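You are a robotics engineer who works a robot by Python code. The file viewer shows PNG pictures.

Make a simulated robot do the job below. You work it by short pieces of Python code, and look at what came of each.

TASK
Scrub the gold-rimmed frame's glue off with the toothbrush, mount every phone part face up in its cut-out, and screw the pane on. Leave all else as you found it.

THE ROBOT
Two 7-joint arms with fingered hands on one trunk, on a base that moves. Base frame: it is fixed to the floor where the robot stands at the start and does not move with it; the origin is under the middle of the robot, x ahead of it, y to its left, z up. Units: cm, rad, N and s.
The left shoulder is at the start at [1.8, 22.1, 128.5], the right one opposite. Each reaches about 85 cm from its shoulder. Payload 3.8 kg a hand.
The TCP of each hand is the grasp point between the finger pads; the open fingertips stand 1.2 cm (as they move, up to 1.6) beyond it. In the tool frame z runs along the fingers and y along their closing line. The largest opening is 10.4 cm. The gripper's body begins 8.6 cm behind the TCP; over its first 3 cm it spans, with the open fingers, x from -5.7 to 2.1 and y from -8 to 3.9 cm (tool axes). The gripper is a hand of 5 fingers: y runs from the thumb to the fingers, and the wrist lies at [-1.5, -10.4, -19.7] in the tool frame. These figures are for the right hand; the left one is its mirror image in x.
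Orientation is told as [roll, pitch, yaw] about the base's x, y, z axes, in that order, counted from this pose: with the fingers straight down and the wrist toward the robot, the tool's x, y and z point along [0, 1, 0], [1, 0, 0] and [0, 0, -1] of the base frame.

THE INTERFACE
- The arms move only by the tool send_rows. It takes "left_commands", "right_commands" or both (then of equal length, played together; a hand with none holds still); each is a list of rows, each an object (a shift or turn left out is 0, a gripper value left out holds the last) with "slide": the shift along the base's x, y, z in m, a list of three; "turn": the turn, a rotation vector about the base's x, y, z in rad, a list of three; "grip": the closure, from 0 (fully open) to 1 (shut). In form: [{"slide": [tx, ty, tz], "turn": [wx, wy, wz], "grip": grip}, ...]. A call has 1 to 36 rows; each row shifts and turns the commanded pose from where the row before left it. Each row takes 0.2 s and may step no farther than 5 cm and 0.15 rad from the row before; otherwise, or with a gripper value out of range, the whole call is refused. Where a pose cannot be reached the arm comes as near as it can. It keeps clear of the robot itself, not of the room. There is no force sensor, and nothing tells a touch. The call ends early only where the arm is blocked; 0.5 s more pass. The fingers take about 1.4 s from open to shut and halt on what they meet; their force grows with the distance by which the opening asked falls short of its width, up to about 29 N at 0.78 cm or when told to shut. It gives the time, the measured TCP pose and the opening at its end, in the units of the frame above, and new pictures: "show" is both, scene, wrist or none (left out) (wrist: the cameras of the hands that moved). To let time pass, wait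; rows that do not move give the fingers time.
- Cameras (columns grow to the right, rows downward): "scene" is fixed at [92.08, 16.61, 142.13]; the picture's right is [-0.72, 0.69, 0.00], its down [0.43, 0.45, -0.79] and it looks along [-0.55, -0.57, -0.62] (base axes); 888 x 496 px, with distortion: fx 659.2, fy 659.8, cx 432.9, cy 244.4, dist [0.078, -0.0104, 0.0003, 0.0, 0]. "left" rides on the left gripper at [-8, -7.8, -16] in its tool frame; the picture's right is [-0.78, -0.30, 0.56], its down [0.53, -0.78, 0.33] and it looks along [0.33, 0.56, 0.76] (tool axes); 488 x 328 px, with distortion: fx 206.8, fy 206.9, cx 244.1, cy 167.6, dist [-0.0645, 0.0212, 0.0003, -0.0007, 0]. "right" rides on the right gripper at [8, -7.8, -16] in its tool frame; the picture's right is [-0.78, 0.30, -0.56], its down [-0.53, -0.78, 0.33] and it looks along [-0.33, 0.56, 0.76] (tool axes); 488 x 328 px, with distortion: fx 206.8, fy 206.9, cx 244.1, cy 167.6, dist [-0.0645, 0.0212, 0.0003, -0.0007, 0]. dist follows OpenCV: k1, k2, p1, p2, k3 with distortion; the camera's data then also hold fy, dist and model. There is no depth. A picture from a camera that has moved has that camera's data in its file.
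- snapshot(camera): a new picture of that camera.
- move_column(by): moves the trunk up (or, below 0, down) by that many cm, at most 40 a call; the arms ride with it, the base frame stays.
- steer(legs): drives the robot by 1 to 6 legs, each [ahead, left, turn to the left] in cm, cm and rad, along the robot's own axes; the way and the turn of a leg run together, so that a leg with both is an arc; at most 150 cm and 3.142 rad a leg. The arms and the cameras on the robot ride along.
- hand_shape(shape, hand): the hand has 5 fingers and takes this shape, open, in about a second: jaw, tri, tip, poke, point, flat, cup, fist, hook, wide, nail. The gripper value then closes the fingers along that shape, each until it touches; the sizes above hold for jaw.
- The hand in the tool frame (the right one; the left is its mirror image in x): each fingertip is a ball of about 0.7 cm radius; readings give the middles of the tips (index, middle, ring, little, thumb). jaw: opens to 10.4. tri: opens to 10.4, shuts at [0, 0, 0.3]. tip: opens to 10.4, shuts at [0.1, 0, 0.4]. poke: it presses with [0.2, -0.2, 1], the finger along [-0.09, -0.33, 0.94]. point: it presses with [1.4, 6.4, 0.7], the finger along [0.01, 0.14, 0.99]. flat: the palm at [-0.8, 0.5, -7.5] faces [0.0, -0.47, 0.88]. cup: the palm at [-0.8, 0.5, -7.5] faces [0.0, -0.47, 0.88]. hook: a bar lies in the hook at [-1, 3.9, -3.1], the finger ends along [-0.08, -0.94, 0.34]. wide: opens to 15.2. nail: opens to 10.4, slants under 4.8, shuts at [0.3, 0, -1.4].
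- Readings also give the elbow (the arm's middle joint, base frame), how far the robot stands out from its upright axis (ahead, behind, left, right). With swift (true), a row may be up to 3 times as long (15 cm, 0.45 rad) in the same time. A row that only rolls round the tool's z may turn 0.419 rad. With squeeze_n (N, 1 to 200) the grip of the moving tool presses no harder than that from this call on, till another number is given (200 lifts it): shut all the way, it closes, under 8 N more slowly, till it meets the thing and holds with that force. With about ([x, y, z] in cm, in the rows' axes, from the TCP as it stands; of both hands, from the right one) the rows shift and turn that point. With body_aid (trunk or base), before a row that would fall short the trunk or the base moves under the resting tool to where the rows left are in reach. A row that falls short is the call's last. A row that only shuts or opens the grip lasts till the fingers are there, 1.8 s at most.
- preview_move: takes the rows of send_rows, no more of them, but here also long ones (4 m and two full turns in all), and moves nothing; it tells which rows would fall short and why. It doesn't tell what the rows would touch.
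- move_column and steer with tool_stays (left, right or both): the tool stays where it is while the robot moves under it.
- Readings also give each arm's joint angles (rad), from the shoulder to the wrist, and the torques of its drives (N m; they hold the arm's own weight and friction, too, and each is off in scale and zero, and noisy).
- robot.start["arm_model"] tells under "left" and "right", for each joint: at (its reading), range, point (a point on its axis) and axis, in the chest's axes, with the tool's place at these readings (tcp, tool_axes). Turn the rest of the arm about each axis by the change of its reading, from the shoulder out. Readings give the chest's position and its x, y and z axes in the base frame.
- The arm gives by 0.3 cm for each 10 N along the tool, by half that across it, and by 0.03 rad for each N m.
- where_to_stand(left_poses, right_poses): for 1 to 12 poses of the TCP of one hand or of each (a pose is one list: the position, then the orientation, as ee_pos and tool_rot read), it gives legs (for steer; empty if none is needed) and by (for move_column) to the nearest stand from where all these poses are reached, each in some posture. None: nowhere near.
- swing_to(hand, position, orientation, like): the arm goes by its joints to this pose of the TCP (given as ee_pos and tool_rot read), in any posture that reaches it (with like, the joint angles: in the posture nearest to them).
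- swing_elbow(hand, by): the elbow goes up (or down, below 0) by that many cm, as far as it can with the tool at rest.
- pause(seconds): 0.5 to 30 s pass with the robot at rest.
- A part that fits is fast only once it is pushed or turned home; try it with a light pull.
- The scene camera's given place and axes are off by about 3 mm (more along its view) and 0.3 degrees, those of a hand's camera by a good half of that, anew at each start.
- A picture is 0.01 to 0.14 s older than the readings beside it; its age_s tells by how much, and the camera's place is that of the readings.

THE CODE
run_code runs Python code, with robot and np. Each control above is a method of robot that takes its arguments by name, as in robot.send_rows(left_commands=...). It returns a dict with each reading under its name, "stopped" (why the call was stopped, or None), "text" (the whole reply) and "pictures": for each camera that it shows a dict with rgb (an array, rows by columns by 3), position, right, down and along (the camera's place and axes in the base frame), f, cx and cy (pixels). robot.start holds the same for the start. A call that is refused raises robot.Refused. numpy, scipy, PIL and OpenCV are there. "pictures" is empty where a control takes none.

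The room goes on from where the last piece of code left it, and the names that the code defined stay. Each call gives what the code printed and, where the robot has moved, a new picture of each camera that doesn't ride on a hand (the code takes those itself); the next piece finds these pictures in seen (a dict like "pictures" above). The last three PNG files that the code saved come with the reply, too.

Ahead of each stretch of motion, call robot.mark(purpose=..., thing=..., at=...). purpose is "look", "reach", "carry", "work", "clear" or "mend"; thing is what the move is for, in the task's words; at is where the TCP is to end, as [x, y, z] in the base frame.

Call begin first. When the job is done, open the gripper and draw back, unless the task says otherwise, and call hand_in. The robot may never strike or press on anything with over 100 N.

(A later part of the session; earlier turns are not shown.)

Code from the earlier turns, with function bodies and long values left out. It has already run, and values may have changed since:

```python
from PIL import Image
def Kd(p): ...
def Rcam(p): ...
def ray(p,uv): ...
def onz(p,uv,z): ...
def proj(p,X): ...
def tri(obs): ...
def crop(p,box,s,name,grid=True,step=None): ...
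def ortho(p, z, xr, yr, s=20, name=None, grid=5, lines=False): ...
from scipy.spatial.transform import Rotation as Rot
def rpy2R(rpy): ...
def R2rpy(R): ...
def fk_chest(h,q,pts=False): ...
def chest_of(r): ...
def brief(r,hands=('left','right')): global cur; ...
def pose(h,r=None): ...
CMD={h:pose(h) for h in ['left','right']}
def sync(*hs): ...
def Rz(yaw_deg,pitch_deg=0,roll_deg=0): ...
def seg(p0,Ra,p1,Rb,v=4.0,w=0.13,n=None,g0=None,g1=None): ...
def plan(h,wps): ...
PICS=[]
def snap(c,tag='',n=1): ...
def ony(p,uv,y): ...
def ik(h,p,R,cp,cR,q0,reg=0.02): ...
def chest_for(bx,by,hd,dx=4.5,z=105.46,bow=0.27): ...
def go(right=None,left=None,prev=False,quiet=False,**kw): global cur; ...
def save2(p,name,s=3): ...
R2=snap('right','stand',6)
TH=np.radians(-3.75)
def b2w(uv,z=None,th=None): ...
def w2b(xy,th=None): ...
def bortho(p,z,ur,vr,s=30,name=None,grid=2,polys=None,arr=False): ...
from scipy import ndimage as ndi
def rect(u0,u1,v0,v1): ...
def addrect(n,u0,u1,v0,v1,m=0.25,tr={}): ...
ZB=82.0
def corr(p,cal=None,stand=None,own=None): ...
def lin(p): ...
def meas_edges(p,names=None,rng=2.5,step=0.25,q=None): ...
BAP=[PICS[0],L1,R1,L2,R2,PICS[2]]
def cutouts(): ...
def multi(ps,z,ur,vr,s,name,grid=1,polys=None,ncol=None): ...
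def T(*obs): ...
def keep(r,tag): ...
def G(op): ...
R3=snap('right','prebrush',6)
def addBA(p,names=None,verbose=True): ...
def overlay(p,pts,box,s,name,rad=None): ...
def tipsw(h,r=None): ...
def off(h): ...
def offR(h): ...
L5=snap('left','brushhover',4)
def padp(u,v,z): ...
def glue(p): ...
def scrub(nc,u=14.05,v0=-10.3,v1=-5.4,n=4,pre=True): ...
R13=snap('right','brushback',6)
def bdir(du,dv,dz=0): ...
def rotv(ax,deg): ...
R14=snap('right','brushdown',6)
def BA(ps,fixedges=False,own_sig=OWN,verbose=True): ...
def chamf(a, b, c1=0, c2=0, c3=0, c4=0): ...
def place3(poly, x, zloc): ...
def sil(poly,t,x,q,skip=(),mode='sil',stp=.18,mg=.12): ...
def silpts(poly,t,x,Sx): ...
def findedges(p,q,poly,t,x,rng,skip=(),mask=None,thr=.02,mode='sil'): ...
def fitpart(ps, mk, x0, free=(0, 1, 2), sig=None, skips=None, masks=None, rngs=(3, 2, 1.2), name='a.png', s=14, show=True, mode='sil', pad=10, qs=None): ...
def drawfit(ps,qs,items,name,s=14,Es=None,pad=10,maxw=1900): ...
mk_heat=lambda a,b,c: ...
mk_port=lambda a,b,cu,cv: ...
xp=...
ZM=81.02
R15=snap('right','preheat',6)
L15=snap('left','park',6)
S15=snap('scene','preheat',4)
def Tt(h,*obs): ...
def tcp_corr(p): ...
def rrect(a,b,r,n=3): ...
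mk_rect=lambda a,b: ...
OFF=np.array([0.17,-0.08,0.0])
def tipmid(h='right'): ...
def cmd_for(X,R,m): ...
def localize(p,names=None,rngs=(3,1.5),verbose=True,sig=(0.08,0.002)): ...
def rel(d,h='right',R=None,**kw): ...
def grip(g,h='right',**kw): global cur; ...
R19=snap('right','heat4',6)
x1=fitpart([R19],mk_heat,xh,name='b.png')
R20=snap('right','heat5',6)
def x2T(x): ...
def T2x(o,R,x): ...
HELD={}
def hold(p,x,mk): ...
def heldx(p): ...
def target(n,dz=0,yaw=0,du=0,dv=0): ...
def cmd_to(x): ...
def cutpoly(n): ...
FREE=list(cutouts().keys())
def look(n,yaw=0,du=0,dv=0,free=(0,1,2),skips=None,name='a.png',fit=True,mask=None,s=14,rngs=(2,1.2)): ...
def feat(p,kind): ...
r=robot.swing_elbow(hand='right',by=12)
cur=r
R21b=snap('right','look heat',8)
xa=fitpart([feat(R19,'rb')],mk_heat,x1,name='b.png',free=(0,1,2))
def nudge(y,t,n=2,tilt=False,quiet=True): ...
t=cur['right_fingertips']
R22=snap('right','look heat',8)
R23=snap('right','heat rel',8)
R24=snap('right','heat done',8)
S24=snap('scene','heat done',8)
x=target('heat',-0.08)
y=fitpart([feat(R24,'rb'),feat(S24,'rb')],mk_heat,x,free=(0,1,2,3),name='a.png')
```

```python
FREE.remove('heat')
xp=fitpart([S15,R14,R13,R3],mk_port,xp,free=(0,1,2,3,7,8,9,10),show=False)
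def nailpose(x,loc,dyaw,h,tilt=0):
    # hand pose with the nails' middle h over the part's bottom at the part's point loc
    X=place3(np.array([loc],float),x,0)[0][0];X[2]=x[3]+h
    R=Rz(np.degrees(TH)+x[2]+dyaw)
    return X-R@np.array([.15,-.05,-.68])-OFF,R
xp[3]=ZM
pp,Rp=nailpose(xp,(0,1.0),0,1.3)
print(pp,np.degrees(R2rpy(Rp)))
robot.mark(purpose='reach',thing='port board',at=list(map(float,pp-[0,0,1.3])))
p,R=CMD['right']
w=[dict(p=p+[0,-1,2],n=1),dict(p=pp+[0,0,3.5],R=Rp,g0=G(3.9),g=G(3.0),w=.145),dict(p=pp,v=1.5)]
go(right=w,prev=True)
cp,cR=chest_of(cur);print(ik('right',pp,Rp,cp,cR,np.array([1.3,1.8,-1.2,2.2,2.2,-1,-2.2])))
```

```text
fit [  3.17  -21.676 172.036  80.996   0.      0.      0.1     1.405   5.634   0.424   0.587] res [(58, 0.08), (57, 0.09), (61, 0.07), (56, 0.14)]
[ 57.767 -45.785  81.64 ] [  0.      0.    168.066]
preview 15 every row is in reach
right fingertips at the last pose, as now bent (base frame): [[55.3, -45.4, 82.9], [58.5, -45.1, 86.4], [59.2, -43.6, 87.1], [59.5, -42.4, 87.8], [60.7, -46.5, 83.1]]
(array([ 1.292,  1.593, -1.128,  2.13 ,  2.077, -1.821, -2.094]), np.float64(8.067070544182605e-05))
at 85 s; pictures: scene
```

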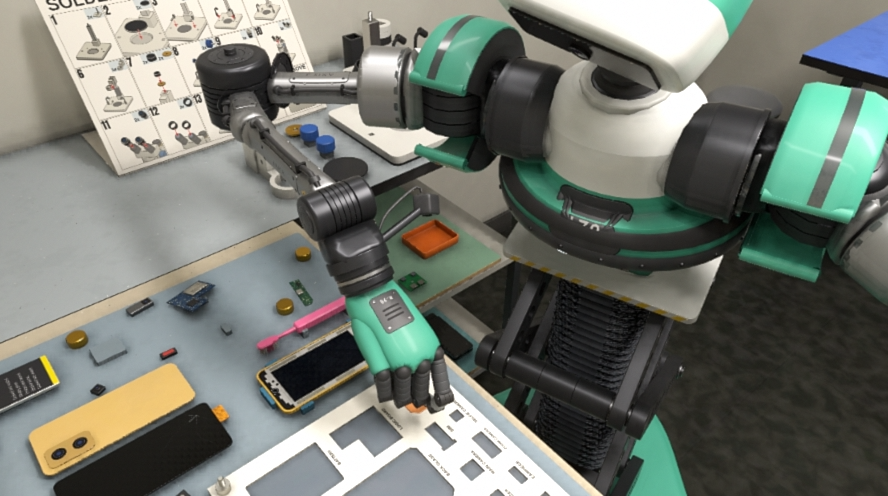

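```python
w=[dict(p=p+[0,-1,2],n=1),dict(p=pp+[0,0,3.5],R=Rp,g0=G(3.9),g=G(2.3),w=.145),dict(p=pp,v=1.5)]
go(right=w)
t=cur['right_fingertips'];print(t[0],t[4])
R25=snap('right','port1',6);localize(R25,FREE)
x1=fitpart([R25],mk_port,xp,name='b.png')
crop(R25,(0,0,488,328),3,'a.png')
def pinchloc(p,x):
    P,R=tcp_corr(p);o,Rx=x2T(x);return Rx.T@(P+R@np.array([.15,-.05,-.68])-o)
print('pinch in part frame',pinchloc(R25,x1))
```

```text
right t 88.4 pos [ 57.96 -45.96  81.46] err [ 0.19 -0.17 -0.18] rpy [ -0.1  -0.2 168.3] open 2.26 elbow [43.52, -67.48, 104.61] q [1.569, 1.585, -1.405, 2.119, 2.072, -1.829, -2.098] chest [24.43, -19.52, 105.57]
[0.22, 1.81, -1.31] [0.24, -1.82, -1.52]
few edges
fit [  3.239 -21.511 170.902  81.02    0.      0.      0.1     1.405   5.634   0.424   0.587] res [(41, 0.13)]
pinch in part frame [-0.024  1.262  1.12 ]
at 88 s; pictures: scene, b.png, a.png
```

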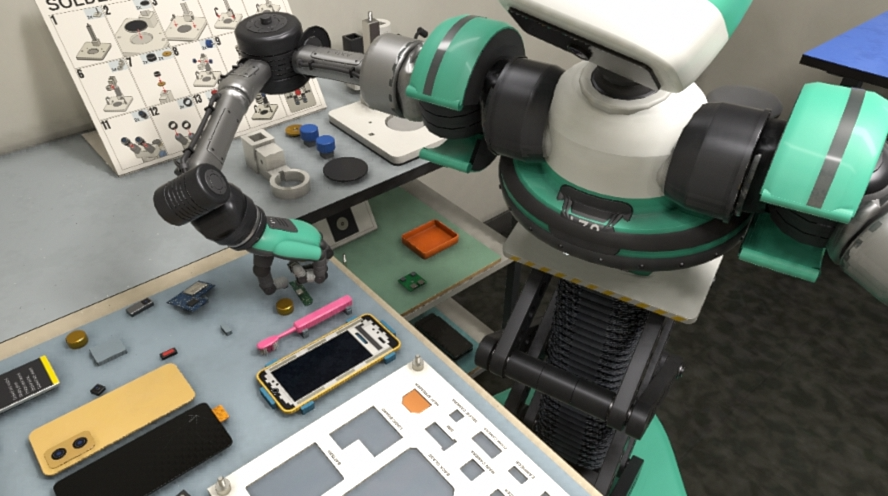

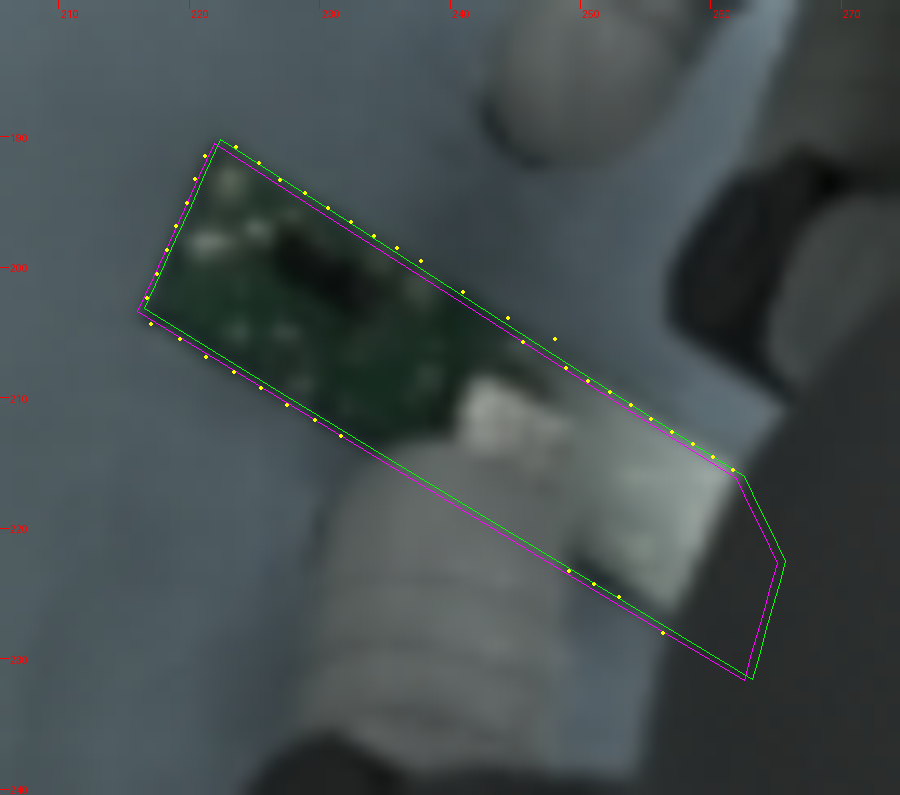

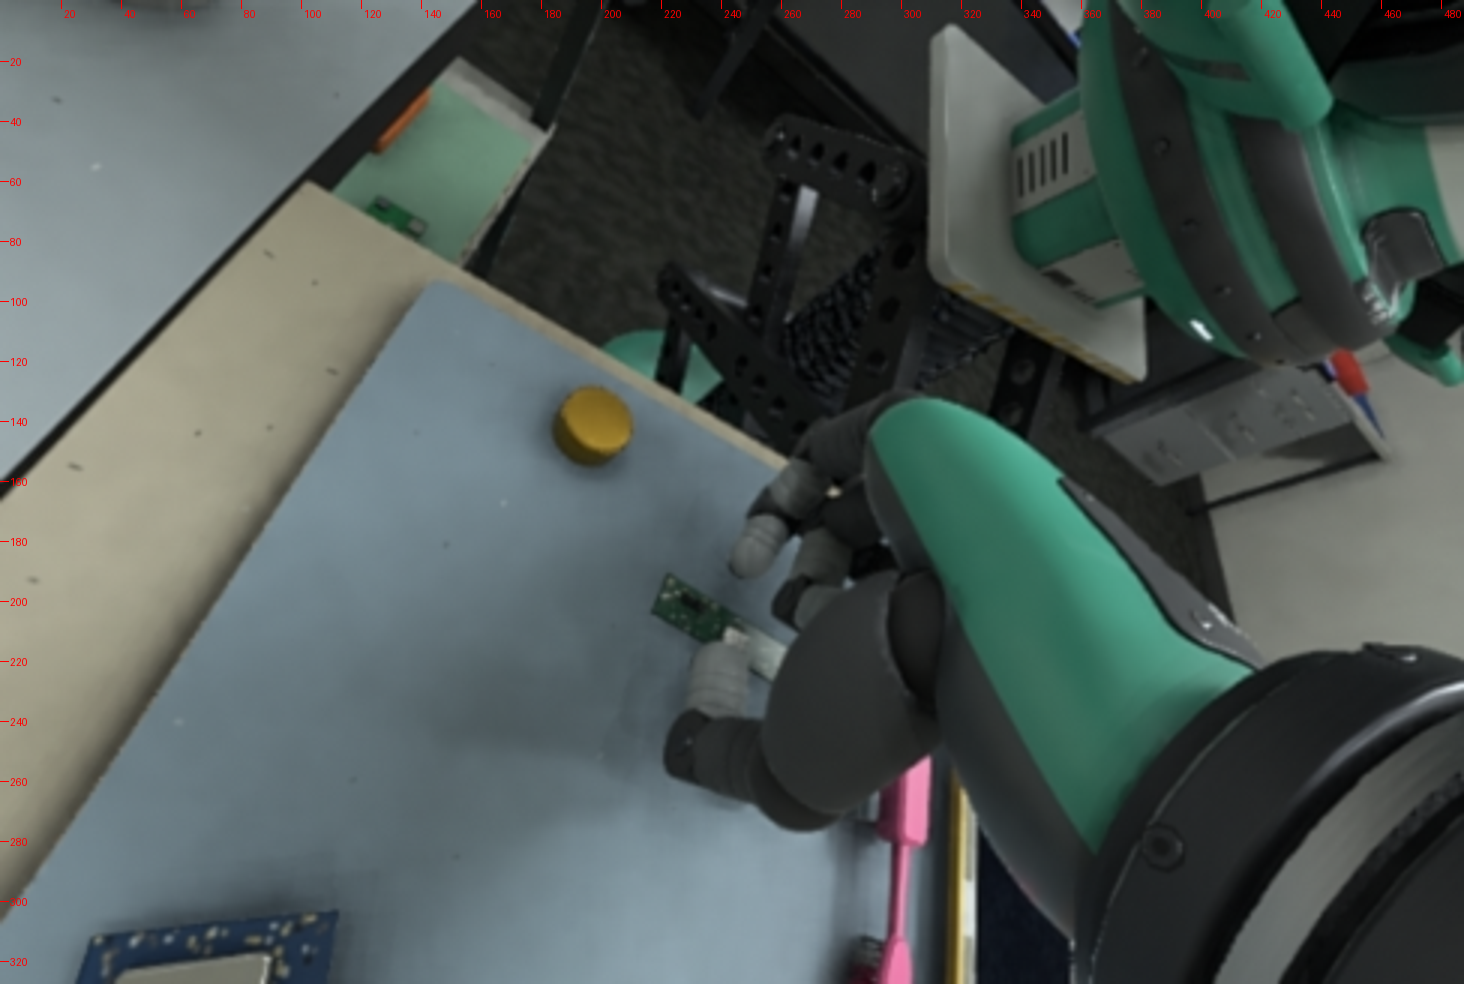

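```python
def partdir(x,a,b,c=0): return x2T(x)[1]@np.array([a,b,c],float)
def tips(): t=cur['right_fingertips'];print('tips',t[0],t[4],'gap',round(t[0][1]-t[4][1],2))
d=partdir(x1,0.02,-0.15);p=CMD['right'][0]
go(right=[dict(p=[p[0]+d[0],p[1]+d[1],80.7],n=2),dict(p=[p[0]+d[0],p[1]+d[1],80.27],n=2)]);tips()
grip(1,squeeze_n=5)
R26=snap('right','port2',8)
x1=fitpart([R26],mk_port,xp,name='b.png');print(pinchloc(R26,x1))
```

```text
right t 89.3 pos [ 58.08 -45.64  80.43] err [ 0.3  -0.01  0.16] rpy [ -0.1  -0.1 168.3] open 2.33 elbow [43.78, -67.2, 104.02] q [1.546, 1.574, -1.419, 2.114, 2.049, -1.799, -2.108] chest [24.3, -19.45, 105.63]
tips [0.33, 1.81, -1.38] [0.24, -1.82, -1.52] gap 3.63
grip 90.9 open 0.99 [0.39, 1.17, -1.32] [-0.9, -0.43, -5.32] [0.24, -1.38, -1.54] pos [57.88, -45.62, 80.39] None
fit [  3.239 -21.653 172.095  81.02    0.      0.      0.1     1.405   5.634   0.424   0.587] res [(31, 0.11)]
[0.171 0.805 0.05 ]
at 91 s; pictures: scene, b.png
```

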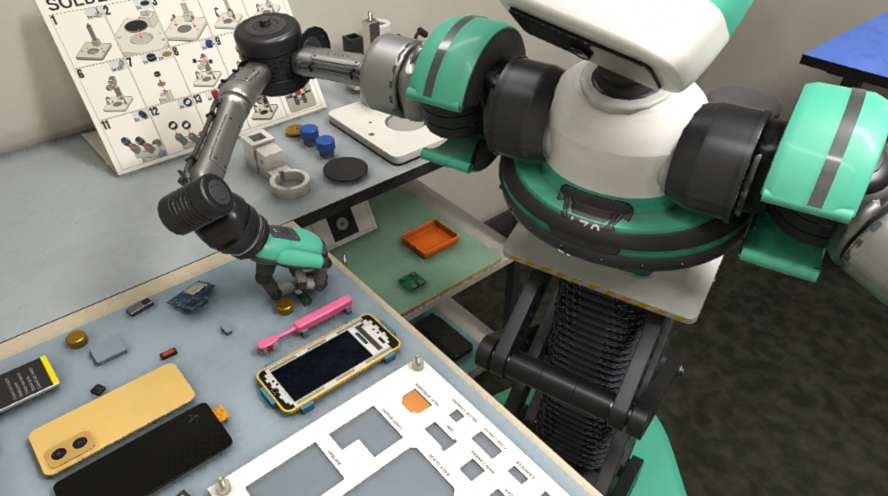

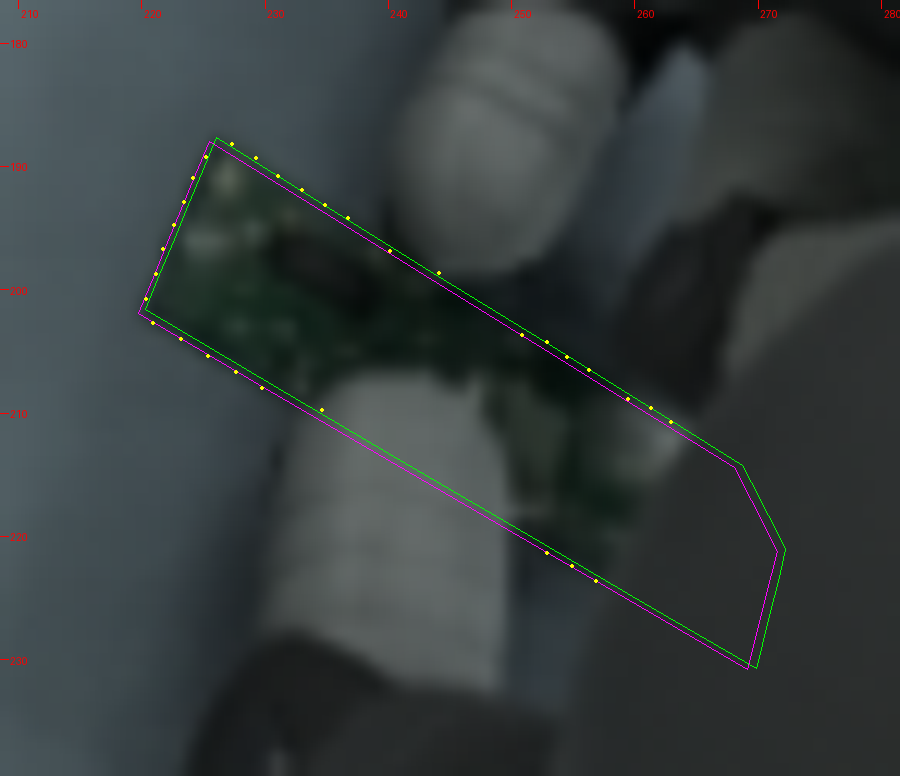

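```python
hold(R26,x1,mk_port)
pt,Rt=cmd_to(target('port',0.5));print(pt,np.degrees(R2rpy(Rt)))
robot.mark(purpose='carry',thing='port board',at=list(map(float,pt)))
p,R=CMD['right']
go(right=[dict(p=p+[0,0,.5],n=2),dict(p=p+[0,0,2.1],n=2)]);tips()
R27=snap('right','port3',8)
x=heldx(R27);y=fitpart([R27],mk_port,x,name='b.png');print(x)
p,R=CMD['right']
wc=[dict(p=p+[.5,1,3.3],R=rotv([0,0,1],-8)@R,n=1),dict(p=[60,-24,86.5],R=Rz(80),w=.145),dict(p=pt+[0,-1,3],R=Rt,w=.145),dict(p=pt+[0,0,1],n=1),dict(p=pt,n=2)]
go(right=wc,prev=True)
```

```text
in tool [-0.655 -0.222 -0.629]
[59.233  0.8   82.22 ] [-0.115 -0.057 -3.932]
right t 92.1 pos [ 57.89 -45.86  82.33] err [ 0.11 -0.23 -0.04] rpy [ -0.2  -0.1 168.3] open 0.89 elbow [43.35, -67.96, 104.54] q [1.571, 1.588, -1.381, 2.124, 2.087, -1.843, -2.086] chest [24.31, -19.47, 105.63]
tips [0.39, 1.17, -1.32] [0.24, -1.38, -1.54] gap 2.55
fit [  3.304 -21.894 171.107  83.191  -0.235   0.112   0.1     1.405   5.634   0.424   0.587] res [(34, 0.13)]
[  3.264 -21.88  172.224  83.191  -0.235   0.112   0.1     1.405   5.634   0.424   0.587]
preview 25 every row is in reach
right fingertips at the last pose, as now bent (base frame): [[60.5, 1.0, 83.5], [59.0, -0.2, 87.8], [58.6, -1.8, 88.5], [58.6, -2.9, 89.0], [58.0, 1.1, 83.6]]
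at 92 s; pictures: scene, b.png
```

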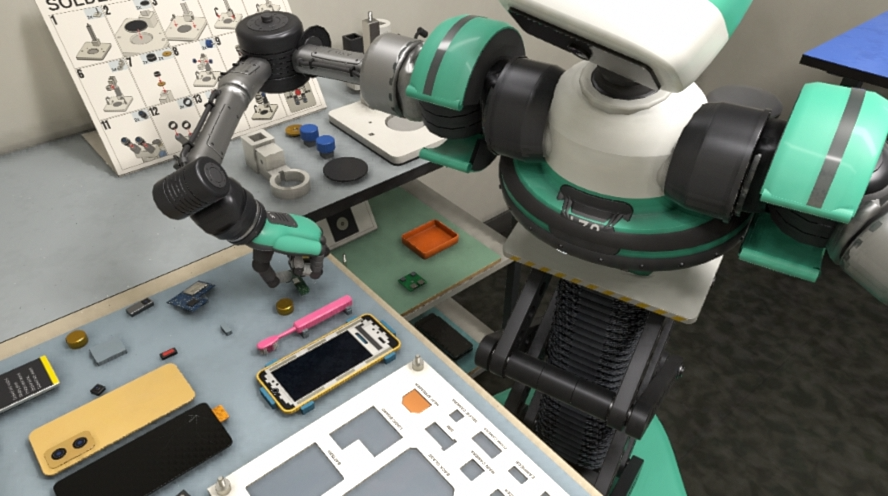

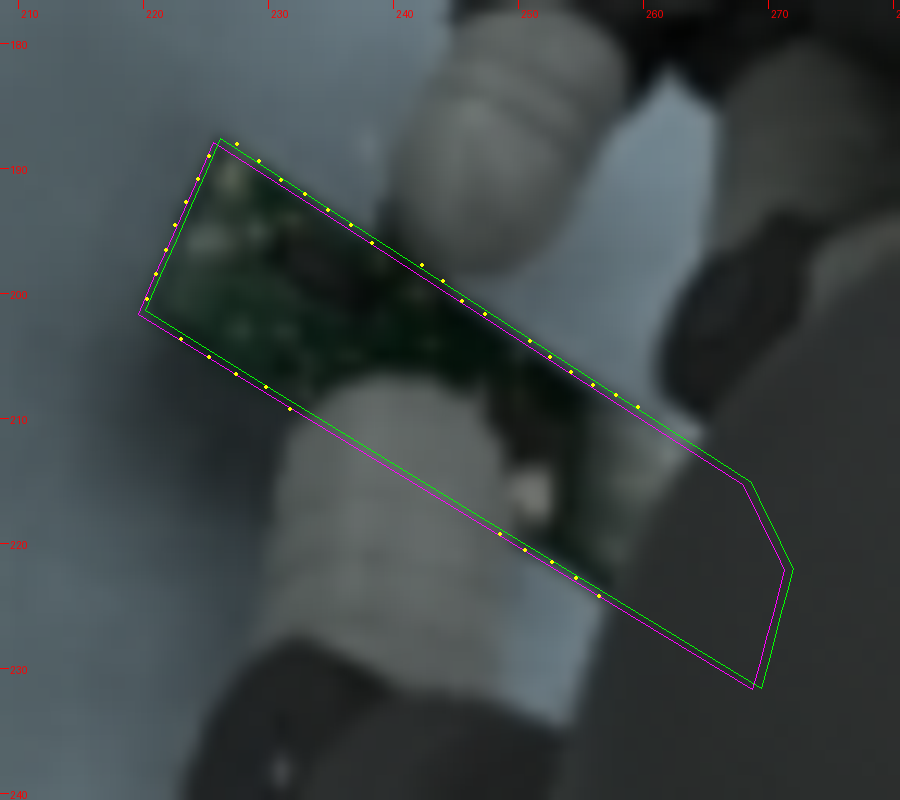

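```python
hold(R27,y,mk_port)
go(right=wc)
def look(n,yaw=0,du=0,dv=0,free=(0,1,2),skips=None,name='a.png',others=(),mask=None,s=14,rngs=(2,1.2),ft=None,sig=None,pad=12):
    p=snap('right','look '+n,8);nm=[k for k in FREE if k!=n];localize(p,nm)
    ps=[p]
    for c in others:
        q=snap(c,'look '+n,8)
        if c=='left': localize(q,nm)
        ps.append(q)
    x=heldx(p);print('carried',np.round(x[:6],3))
    mk=HELD['mk'];sg={0:.15,1:.15,2:3,3:.1};sg.update(sig or {})
    y=fitpart([feat(q,ft) for q in ps] if ft else ps,mk,x,free=free,skips=skips,masks=mask,show=False,rngs=rngs,sig=sg)
    t=target(n,0,yaw,du,dv);print('to go (u,v,yaw,height)',np.round(t[:2]-y[:2],3),round((t[2]-y[2]+180)%360-180,2),round(y[3]-ZB,3))
    drawfit(ps,[corr(q) for q in ps],[(mk(*y[7:]),y[6],y),(mk(*y[7:]),0,t)],name,s,pad=pad)
    return ps,y
ps,y=look('port',others=['left'],free=(0,1,2,3,4))
crop(ps[0],(0,0,488,328),3,'b.png')
```

```text
in tool [-0.659 -0.261 -0.859]
right t 97.5 pos [59.32  0.69 82.07] err [ 0.09 -0.11 -0.15] rpy [-0.3 -0.1 -4. ] open 0.89 elbow [61.42, -29.89, 106.28] q [1.922, 0.01, -1.7, 1.822, 1.068, -1.775, 2.107] chest [24.53, -19.58, 105.49]
loc right 178 res 0.05 [-0.098  0.186 -0.107] [0.017 0.022 0.063]
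loc left 278 res 0.09 [-0.047  0.11  -0.043] [ 0.184  0.134 -0.068]
carried [ 1.017 23.298 -1.115 82.955 -0.44   0.002]
fit [ 1.035 23.243 -2.018 82.85   0.367  0.002  0.1    1.405  5.634  0.424  0.587] res [(33, 0.14), (32, 0.15)]
to go (u,v,yaw,height) [-0.017  0.166] 2.02 0.5
at 97 s; pictures: scene, a.png, b.png
```

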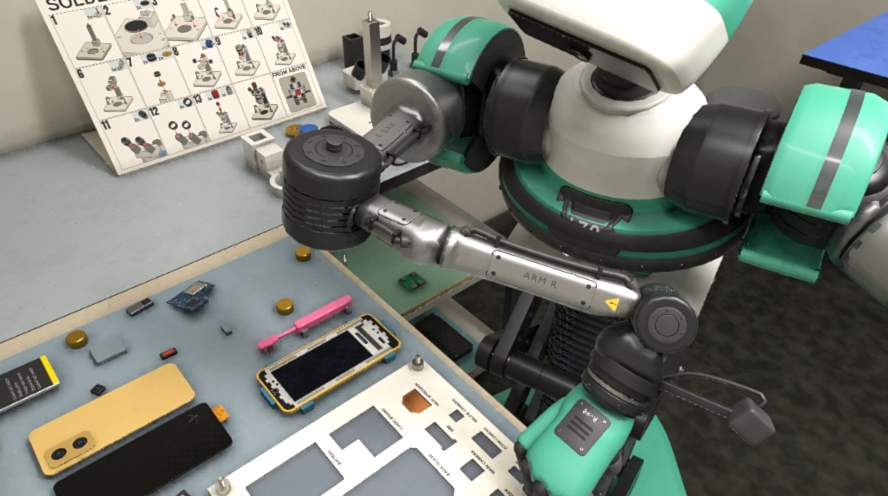

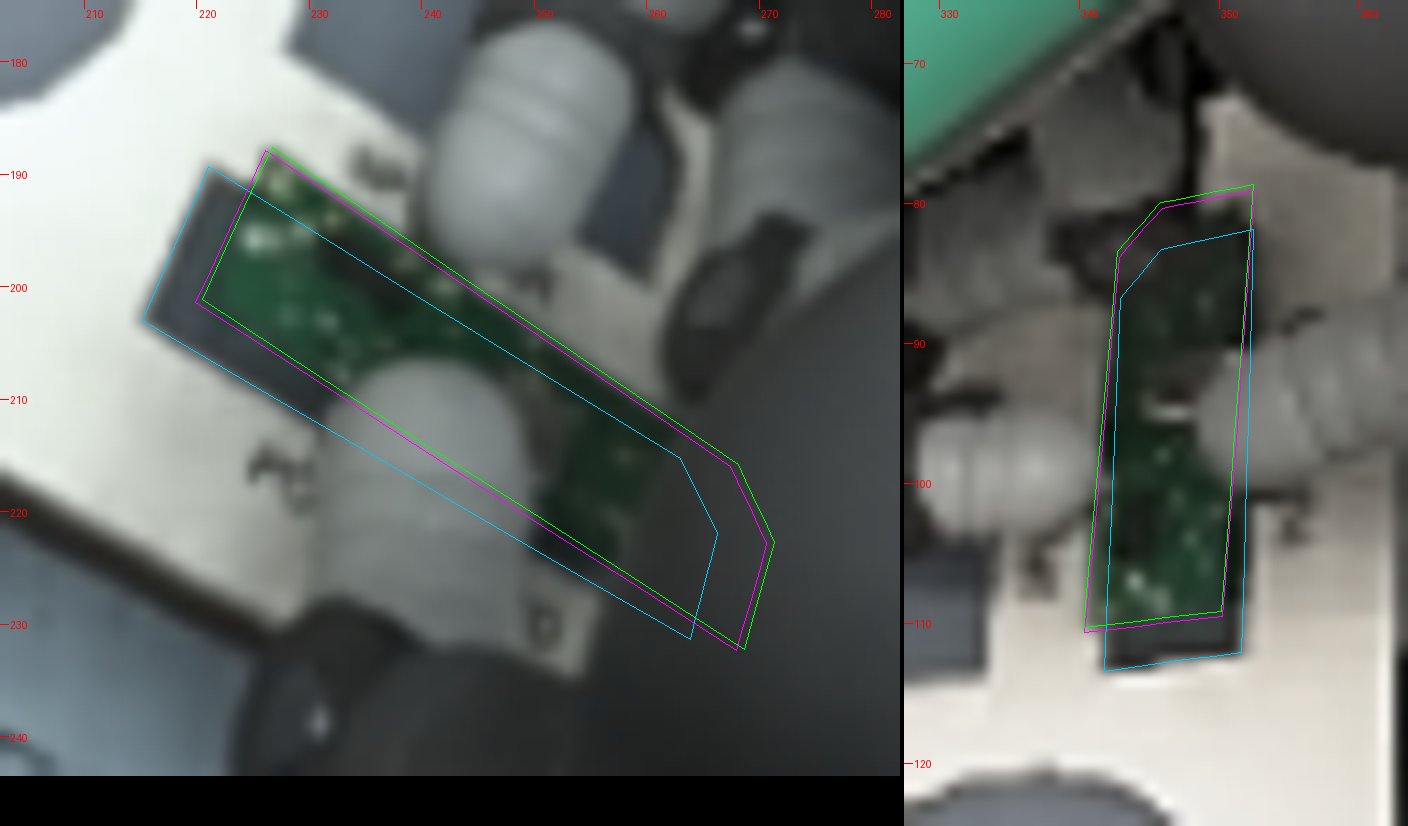

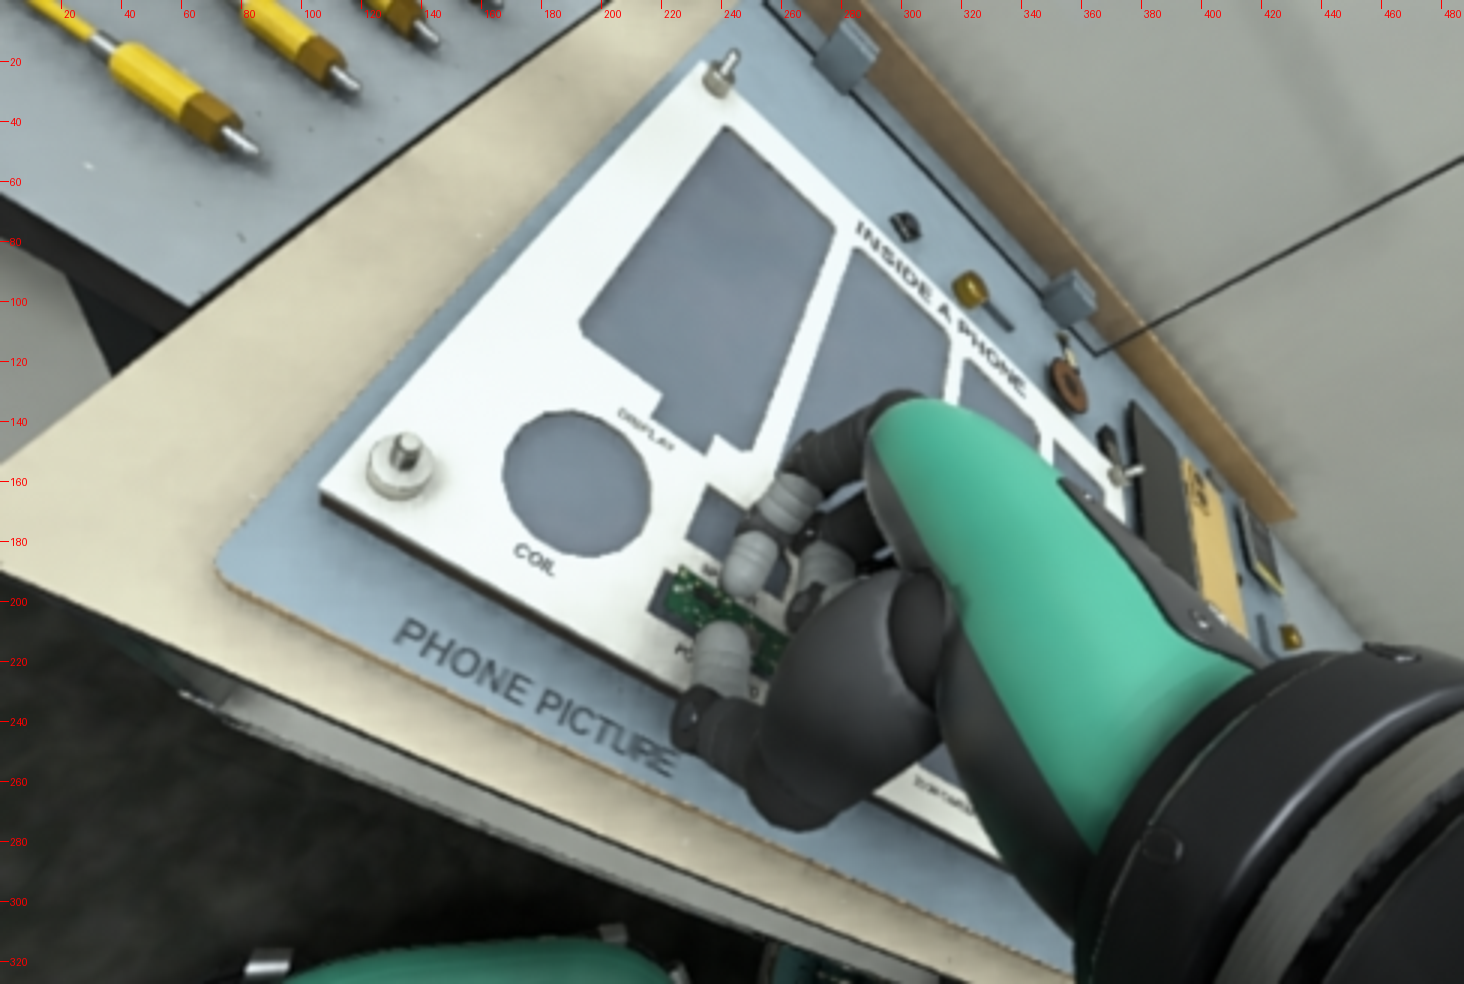

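```python
MOUNT={}
for c in ('left','right'):
    A=[(p['tcp'][1].T@(p['position']-p['tcp'][0]),Rot.from_matrix(p['tcp'][1].T@Rcam(p).T).as_rotvec()) for p in PICS if p['cam']==c]
    MOUNT[c]=(np.median([a[0] for a in A],0),Rot.from_rotvec(np.median([a[1] for a in A],0)).as_matrix())
    print(c,MOUNT[c][0],np.std([a[0] for a in A],0))
def tcp_nom(p):
    o,Rm=MOUNT[p['cam']];R=Rcam(p).T@Rm.T;return p['position']-R@o,R
def tcp_corr(p):
    P,R=tcp_nom(p);own=p.get('own',np.zeros(6));c=p['tcp'][0];Q=Rot.from_rotvec(own[3:]).as_matrix()
    return Q@(P-c)+c+own[:3],Q@R
hold(R19,xa,mk_heat);hold(ps[0],y,mk_port)
nudge(y,target('port',0.06),n=3,quiet=False)
ps,y=look('port',others=['left'],free=(0,1,2,3,4))
```

```text
left [ -7.979  -7.765 -16.095] [0.105 0.04  0.053]
right [  7.978  -7.814 -16.003] [0.087 0.1   0.092]
in tool [ 0.167 -0.046 -0.775]
in tool [-0.767 -0.229 -0.706]
right t 98.2 pos [59.39  0.92 81.63] err [ 0.19 -0.06 -0.15] rpy [-0.4 -0.1 -2.2] open 0.89 elbow [61.59, -30.32, 106.42] q [1.916, 0.014, -1.71, 1.827, 1.054, -1.754, 2.084] chest [24.53, -19.58, 105.49]
loc right 176 res 0.06 [-0.211  0.046  0.026] [ 0.094 -0.005 -0.113]
loc left 279 res 0.08 [-0.036  0.122 -0.049] [ 0.18   0.149 -0.063]
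carried [ 1.022 23.372 -0.3   82.411  0.344  0.021]
fit [ 1.002 23.413 -0.706 82.433 -2.256  0.021  0.1    1.405  5.634  0.424  0.587] res [(33, 0.15), (43, 0.23)]
to go (u,v,yaw,height) [ 0.016 -0.003] 0.71 0.083
at 98 s; pictures: scene, a.png
```

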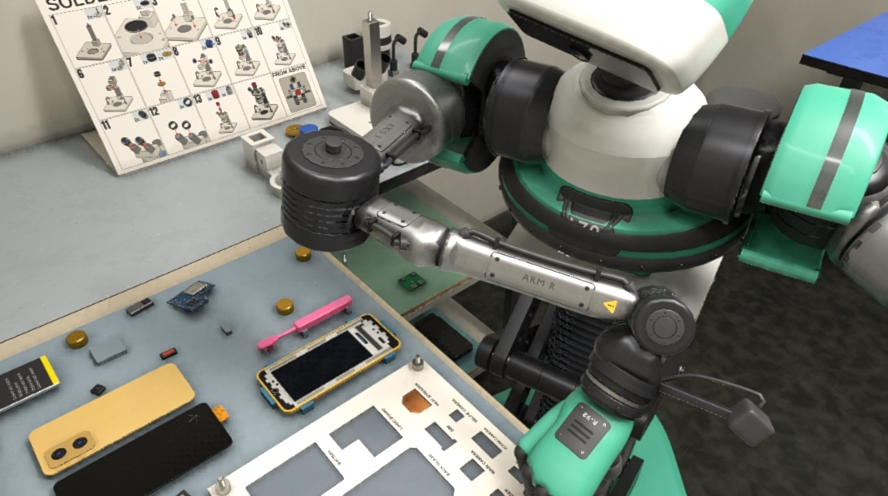

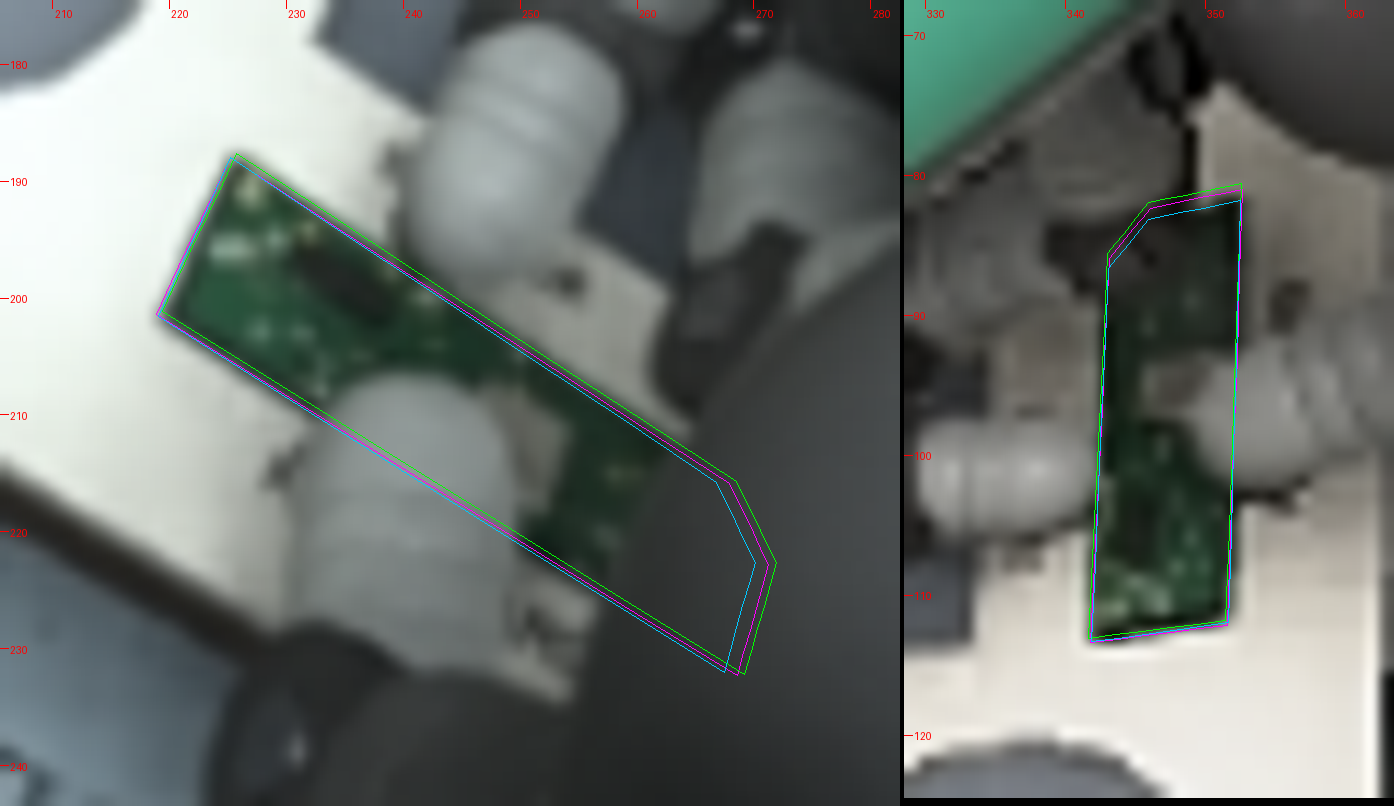

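```python
nudge(heldx(ps[0]),target('port',0.0),n=1)
def release(n,op,up=2.5,ft=None,free=(0,1,2,3),others=('left',),yaw=0,du=0,dv=0,thing=None,s=13,vup=None):
    robot.mark(purpose='clear',thing=thing or n,at=list(map(float,pose('right')[0]+[0,0,up])))
    grip(G(op))
    p0=snap('right','rel '+n,6)
    p,R=CMD['right']
    go(right=[dict(p=p+[0,0,.6],n=1),dict(p=p+[0,0,up],n=2)],quiet=True)
    return check(n,yaw,du,dv,others,s,[p0])
def check(n,yaw=0,du=0,dv=0,others=('left',),s=13,pre=()):
    nm=[k for k in FREE if k!=n];ps=list(pre)+[snap('right','done '+n,8)]+[snap(c,'done '+n,8) for c in others]
    for q in ps:
        if q['cam']!='scene': localize(q,nm,verbose=False)
    t=target(n,0,yaw,du,dv);pl=HELD['mk'](*t[7:]);ims=[]
    for q in ps:
        al=proj(corr(q),place3(pl,t,0)[0]);H,W=q['rgb'].shape[:2];pad=10
        box=(int(max(0,al[:,0].min()-pad)),int(max(0,al[:,1].min()-pad)),int(min(W,al[:,0].max()+pad)),int(min(H,al[:,1].max()+pad)))
        if box[2]-box[0]<3 or box[3]-box[1]<3: continue
        ims.append(crop(q,box,min(s,800/max(box[2]-box[0],box[3]-box[1])),'/tmp/_t.bmp'))
    sheet(ims,'b.png');return ps
def sheet(ims,name,maxw=1900):
    X0=Y0=0;rowh=0;pos=[]
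    for im in ims:
        if X0+im.width>maxw and X0>0: X0=0;Y0+=rowh+4;rowh=0
        pos.append((X0,Y0));X0+=im.width+4;rowh=max(rowh,im.height)
    o=Image.new('RGB',(max(a+im.width for (a,b),im in zip(pos,ims)),Y0+rowh))
    for im,q in zip(ims,pos): o.paste(im,q)
    o.save(name)
pd=release('port',2.2,thing='port board',s=10)
```

```text
grip 100.1 open 2.27 [0.35, 1.87, -1.5] [-0.92, -0.38, -4.84] [0.21, -1.87, -1.51] pos [59.41, 0.94, 81.6] None
at 101 s; pictures: scene, b.png
```

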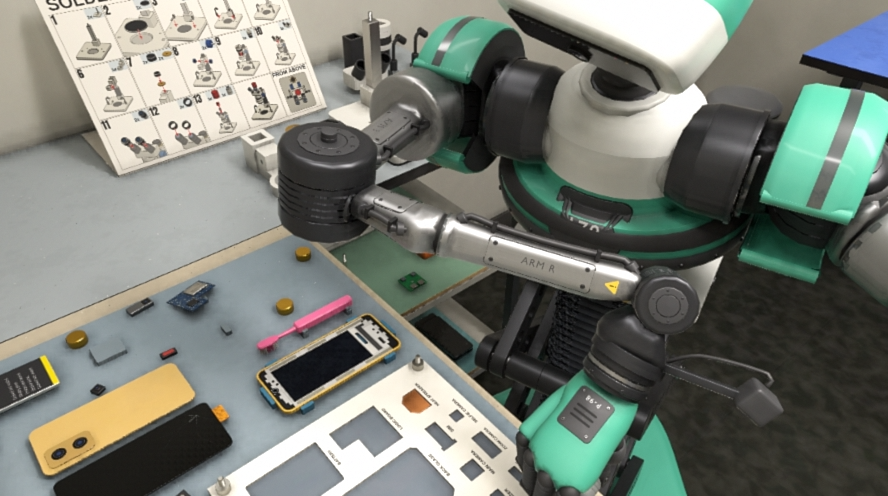

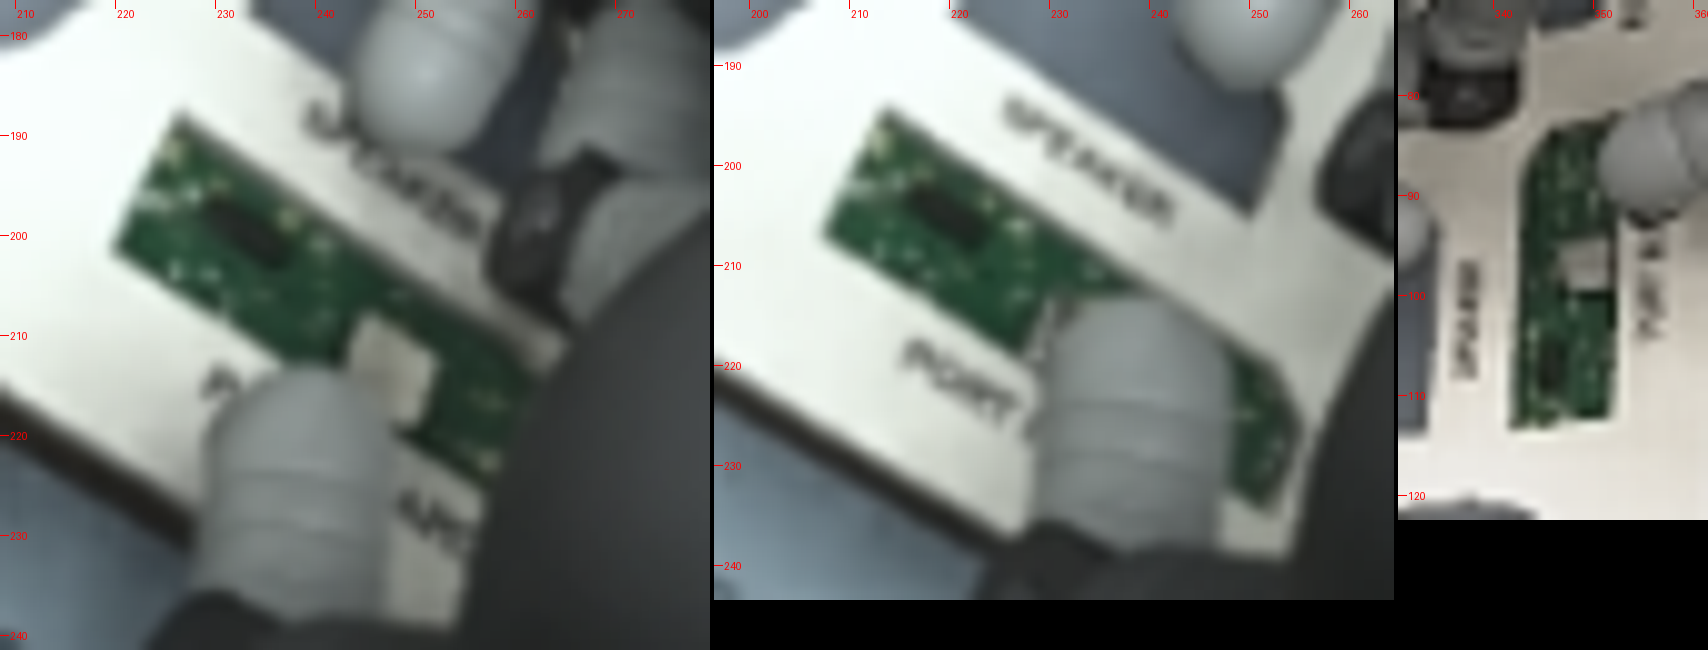

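```python
FREE.remove('port')
for p,nm in ((R24,FREE+['port']),(pd[1],FREE),(R20,FREE+['port','heat']),(pd[2],FREE)):
    p['E']=meas_edges(p,nm,rng=1.5);BAP.append(p)
BA(BAP)
def circ(d,n=16): return np.array([(d/2*np.cos(a),d/2*np.sin(a)) for a in np.arange(n)*2*np.pi/n])
mk_coil=lambda d: circ(d/np.cos(np.pi/16)*.99)
xc=fitpart([L5,R2,R15,L15],mk_coil,[30.9,4.0,0,81.6,0,0,.1,4.35],free=(0,1,3,4,5,7),name='a.png',s=10)
mk_sim=lambda a,b,la,lb: np.array([(-a/2,-b/2),(a/2,-b/2),(a/2,b/2-lb),(la/2,b/2-lb),(la/2,b/2),(-la/2,b/2),(-la/2,b/2-lb),(-a/2,b/2-lb)])
xs=fitpart([L5,R2,R15,L15],mk_sim,[35.7,2.9,-57,ZM,0,0,.12,1.35,3.4,1.7,.35],free=(0,1,2,7,8,9),name='b.png',s=12)
mk_spk=lambda a,b,cu,cv: chamf(a,b,0,(cu,cv),0,0)
xk=fitpart([L5,R2,R15,L15],mk_spk,[29.2,-1.9,98,ZM,0,0,.4,2.2,4.0,.85,1.1],free=(0,1,2,6,7,8,9,10),name='c.png',s=12)
```

```text
ZB 82.391+-0.121 TH -3.996 bias {'scene': 0.29, 'left': 0.11, 'right': 0.21} stand {0: array([-0.071, -0.108,  0.003]), 1: array([0., 0., 0.]), 2: array([ 0.02 , -0.06 ,  0.002])}
scene [-0.224 -0.302 -0.073] [ 0.2    0.016 -0.14 ] sd [0.181 0.161 0.113]
left [-0.066  0.031  0.099] [ 0.094  0.055 -0.036] sd [0.075 0.056 0.094]
right [ 0.231 -0.019  0.116] [ 0.052 -0.086 -0.11 ] sd [0.073 0.053 0.092]
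scene start 242 rms px 0.07 [ 0.001 -0.003  0.003] [-0.004  0.02   0.008]
left col 506 rms px 0.10 [-0.024 -0.008 -0.039] [-0.03   0.026  0.073]
right col 427 rms px 0.07 [ 0.     0.057 -0.034] [0.118 0.027 0.016]
left stand 450 rms px 0.14 [-0.039  0.036  0.048] [ 0.044  0.019 -0.019]
right stand 173 rms px 0.08 [ 0.039 -0.037  0.004] [ 0.023  0.002 -0.036]
right start 237 rms px 0.08 [ 0.023 -0.05   0.023] [ 0.004 -0.044 -0.157]
right prebrush 321 rms px 0.08 [-0.008  0.038  0.019] [0.027 0.002 0.065]
left brushhover 462 rms px 0.14 [ 0.095 -0.06  -0.041] [-0.028 -0.042  0.064]
right brushhover 358 rms px 0.08 [ 0.121 -0.058  0.031] [ 0.013  0.04  -0.028]
right brushgrip 341 rms px 0.09 [-0.028 -0.029  0.024] [ 0.029 -0.117  0.031]
right brushdown 306 rms px 0.08 [0.043 0.015 0.001] [-0.063  0.046 -0.038]
right brushback 325 rms px 0.10 [0.008 0.086 0.152] [0.104 0.012 0.087]
right scrub7 348 rms px 0.07 [-0.117  0.046 -0.03 ] [-0.009  0.027  0.023]
left park 511 rms px 0.12 [ 0.052 -0.017  0.085] [-0.136 -0.078 -0.07 ]
right preheat 69 rms px 0.09 [-0.102  0.01  -0.018] [0.003 0.059 0.044]
right heat done 294 rms px 0.10 [-0.085 -0.008 -0.066] [-0.006 -0.13  -0.02 ]
right done port 171 rms px 0.08 [-0.001 -0.063 -0.033] [-0.022  0.01   0.041]
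right heat5 359 rms px 0.10 [ 0.036 -0.015 -0.073] [-0.091 -0.049  0.014]
left done port 273 rms px 0.14 [-0.016  0.061 -0.057] [ 0.124  0.077 -0.057]
fit [30.643  3.964  0.    81.933 -0.349  2.954  0.1    4.332] res [(59, 0.13), (47, 0.11), (50, 0.11), (49, 0.24)]
fit [ 35.869   2.887 -56.531  81.02    0.      0.      0.12    1.226   3.457   1.785   0.35 ] res [(44, 0.15), (37, 0.26), (43, 0.29), (30, 0.28)]
fit [ 29.272  -1.761 101.076  81.02    0.      0.      0.677   2.101   3.812   0.887   1.066] res [(56, 0.13), (58, 0.06), (49, 0.13), (56, 0.24)]
at 101 s; pictures: a.png, b.png, c.png
```

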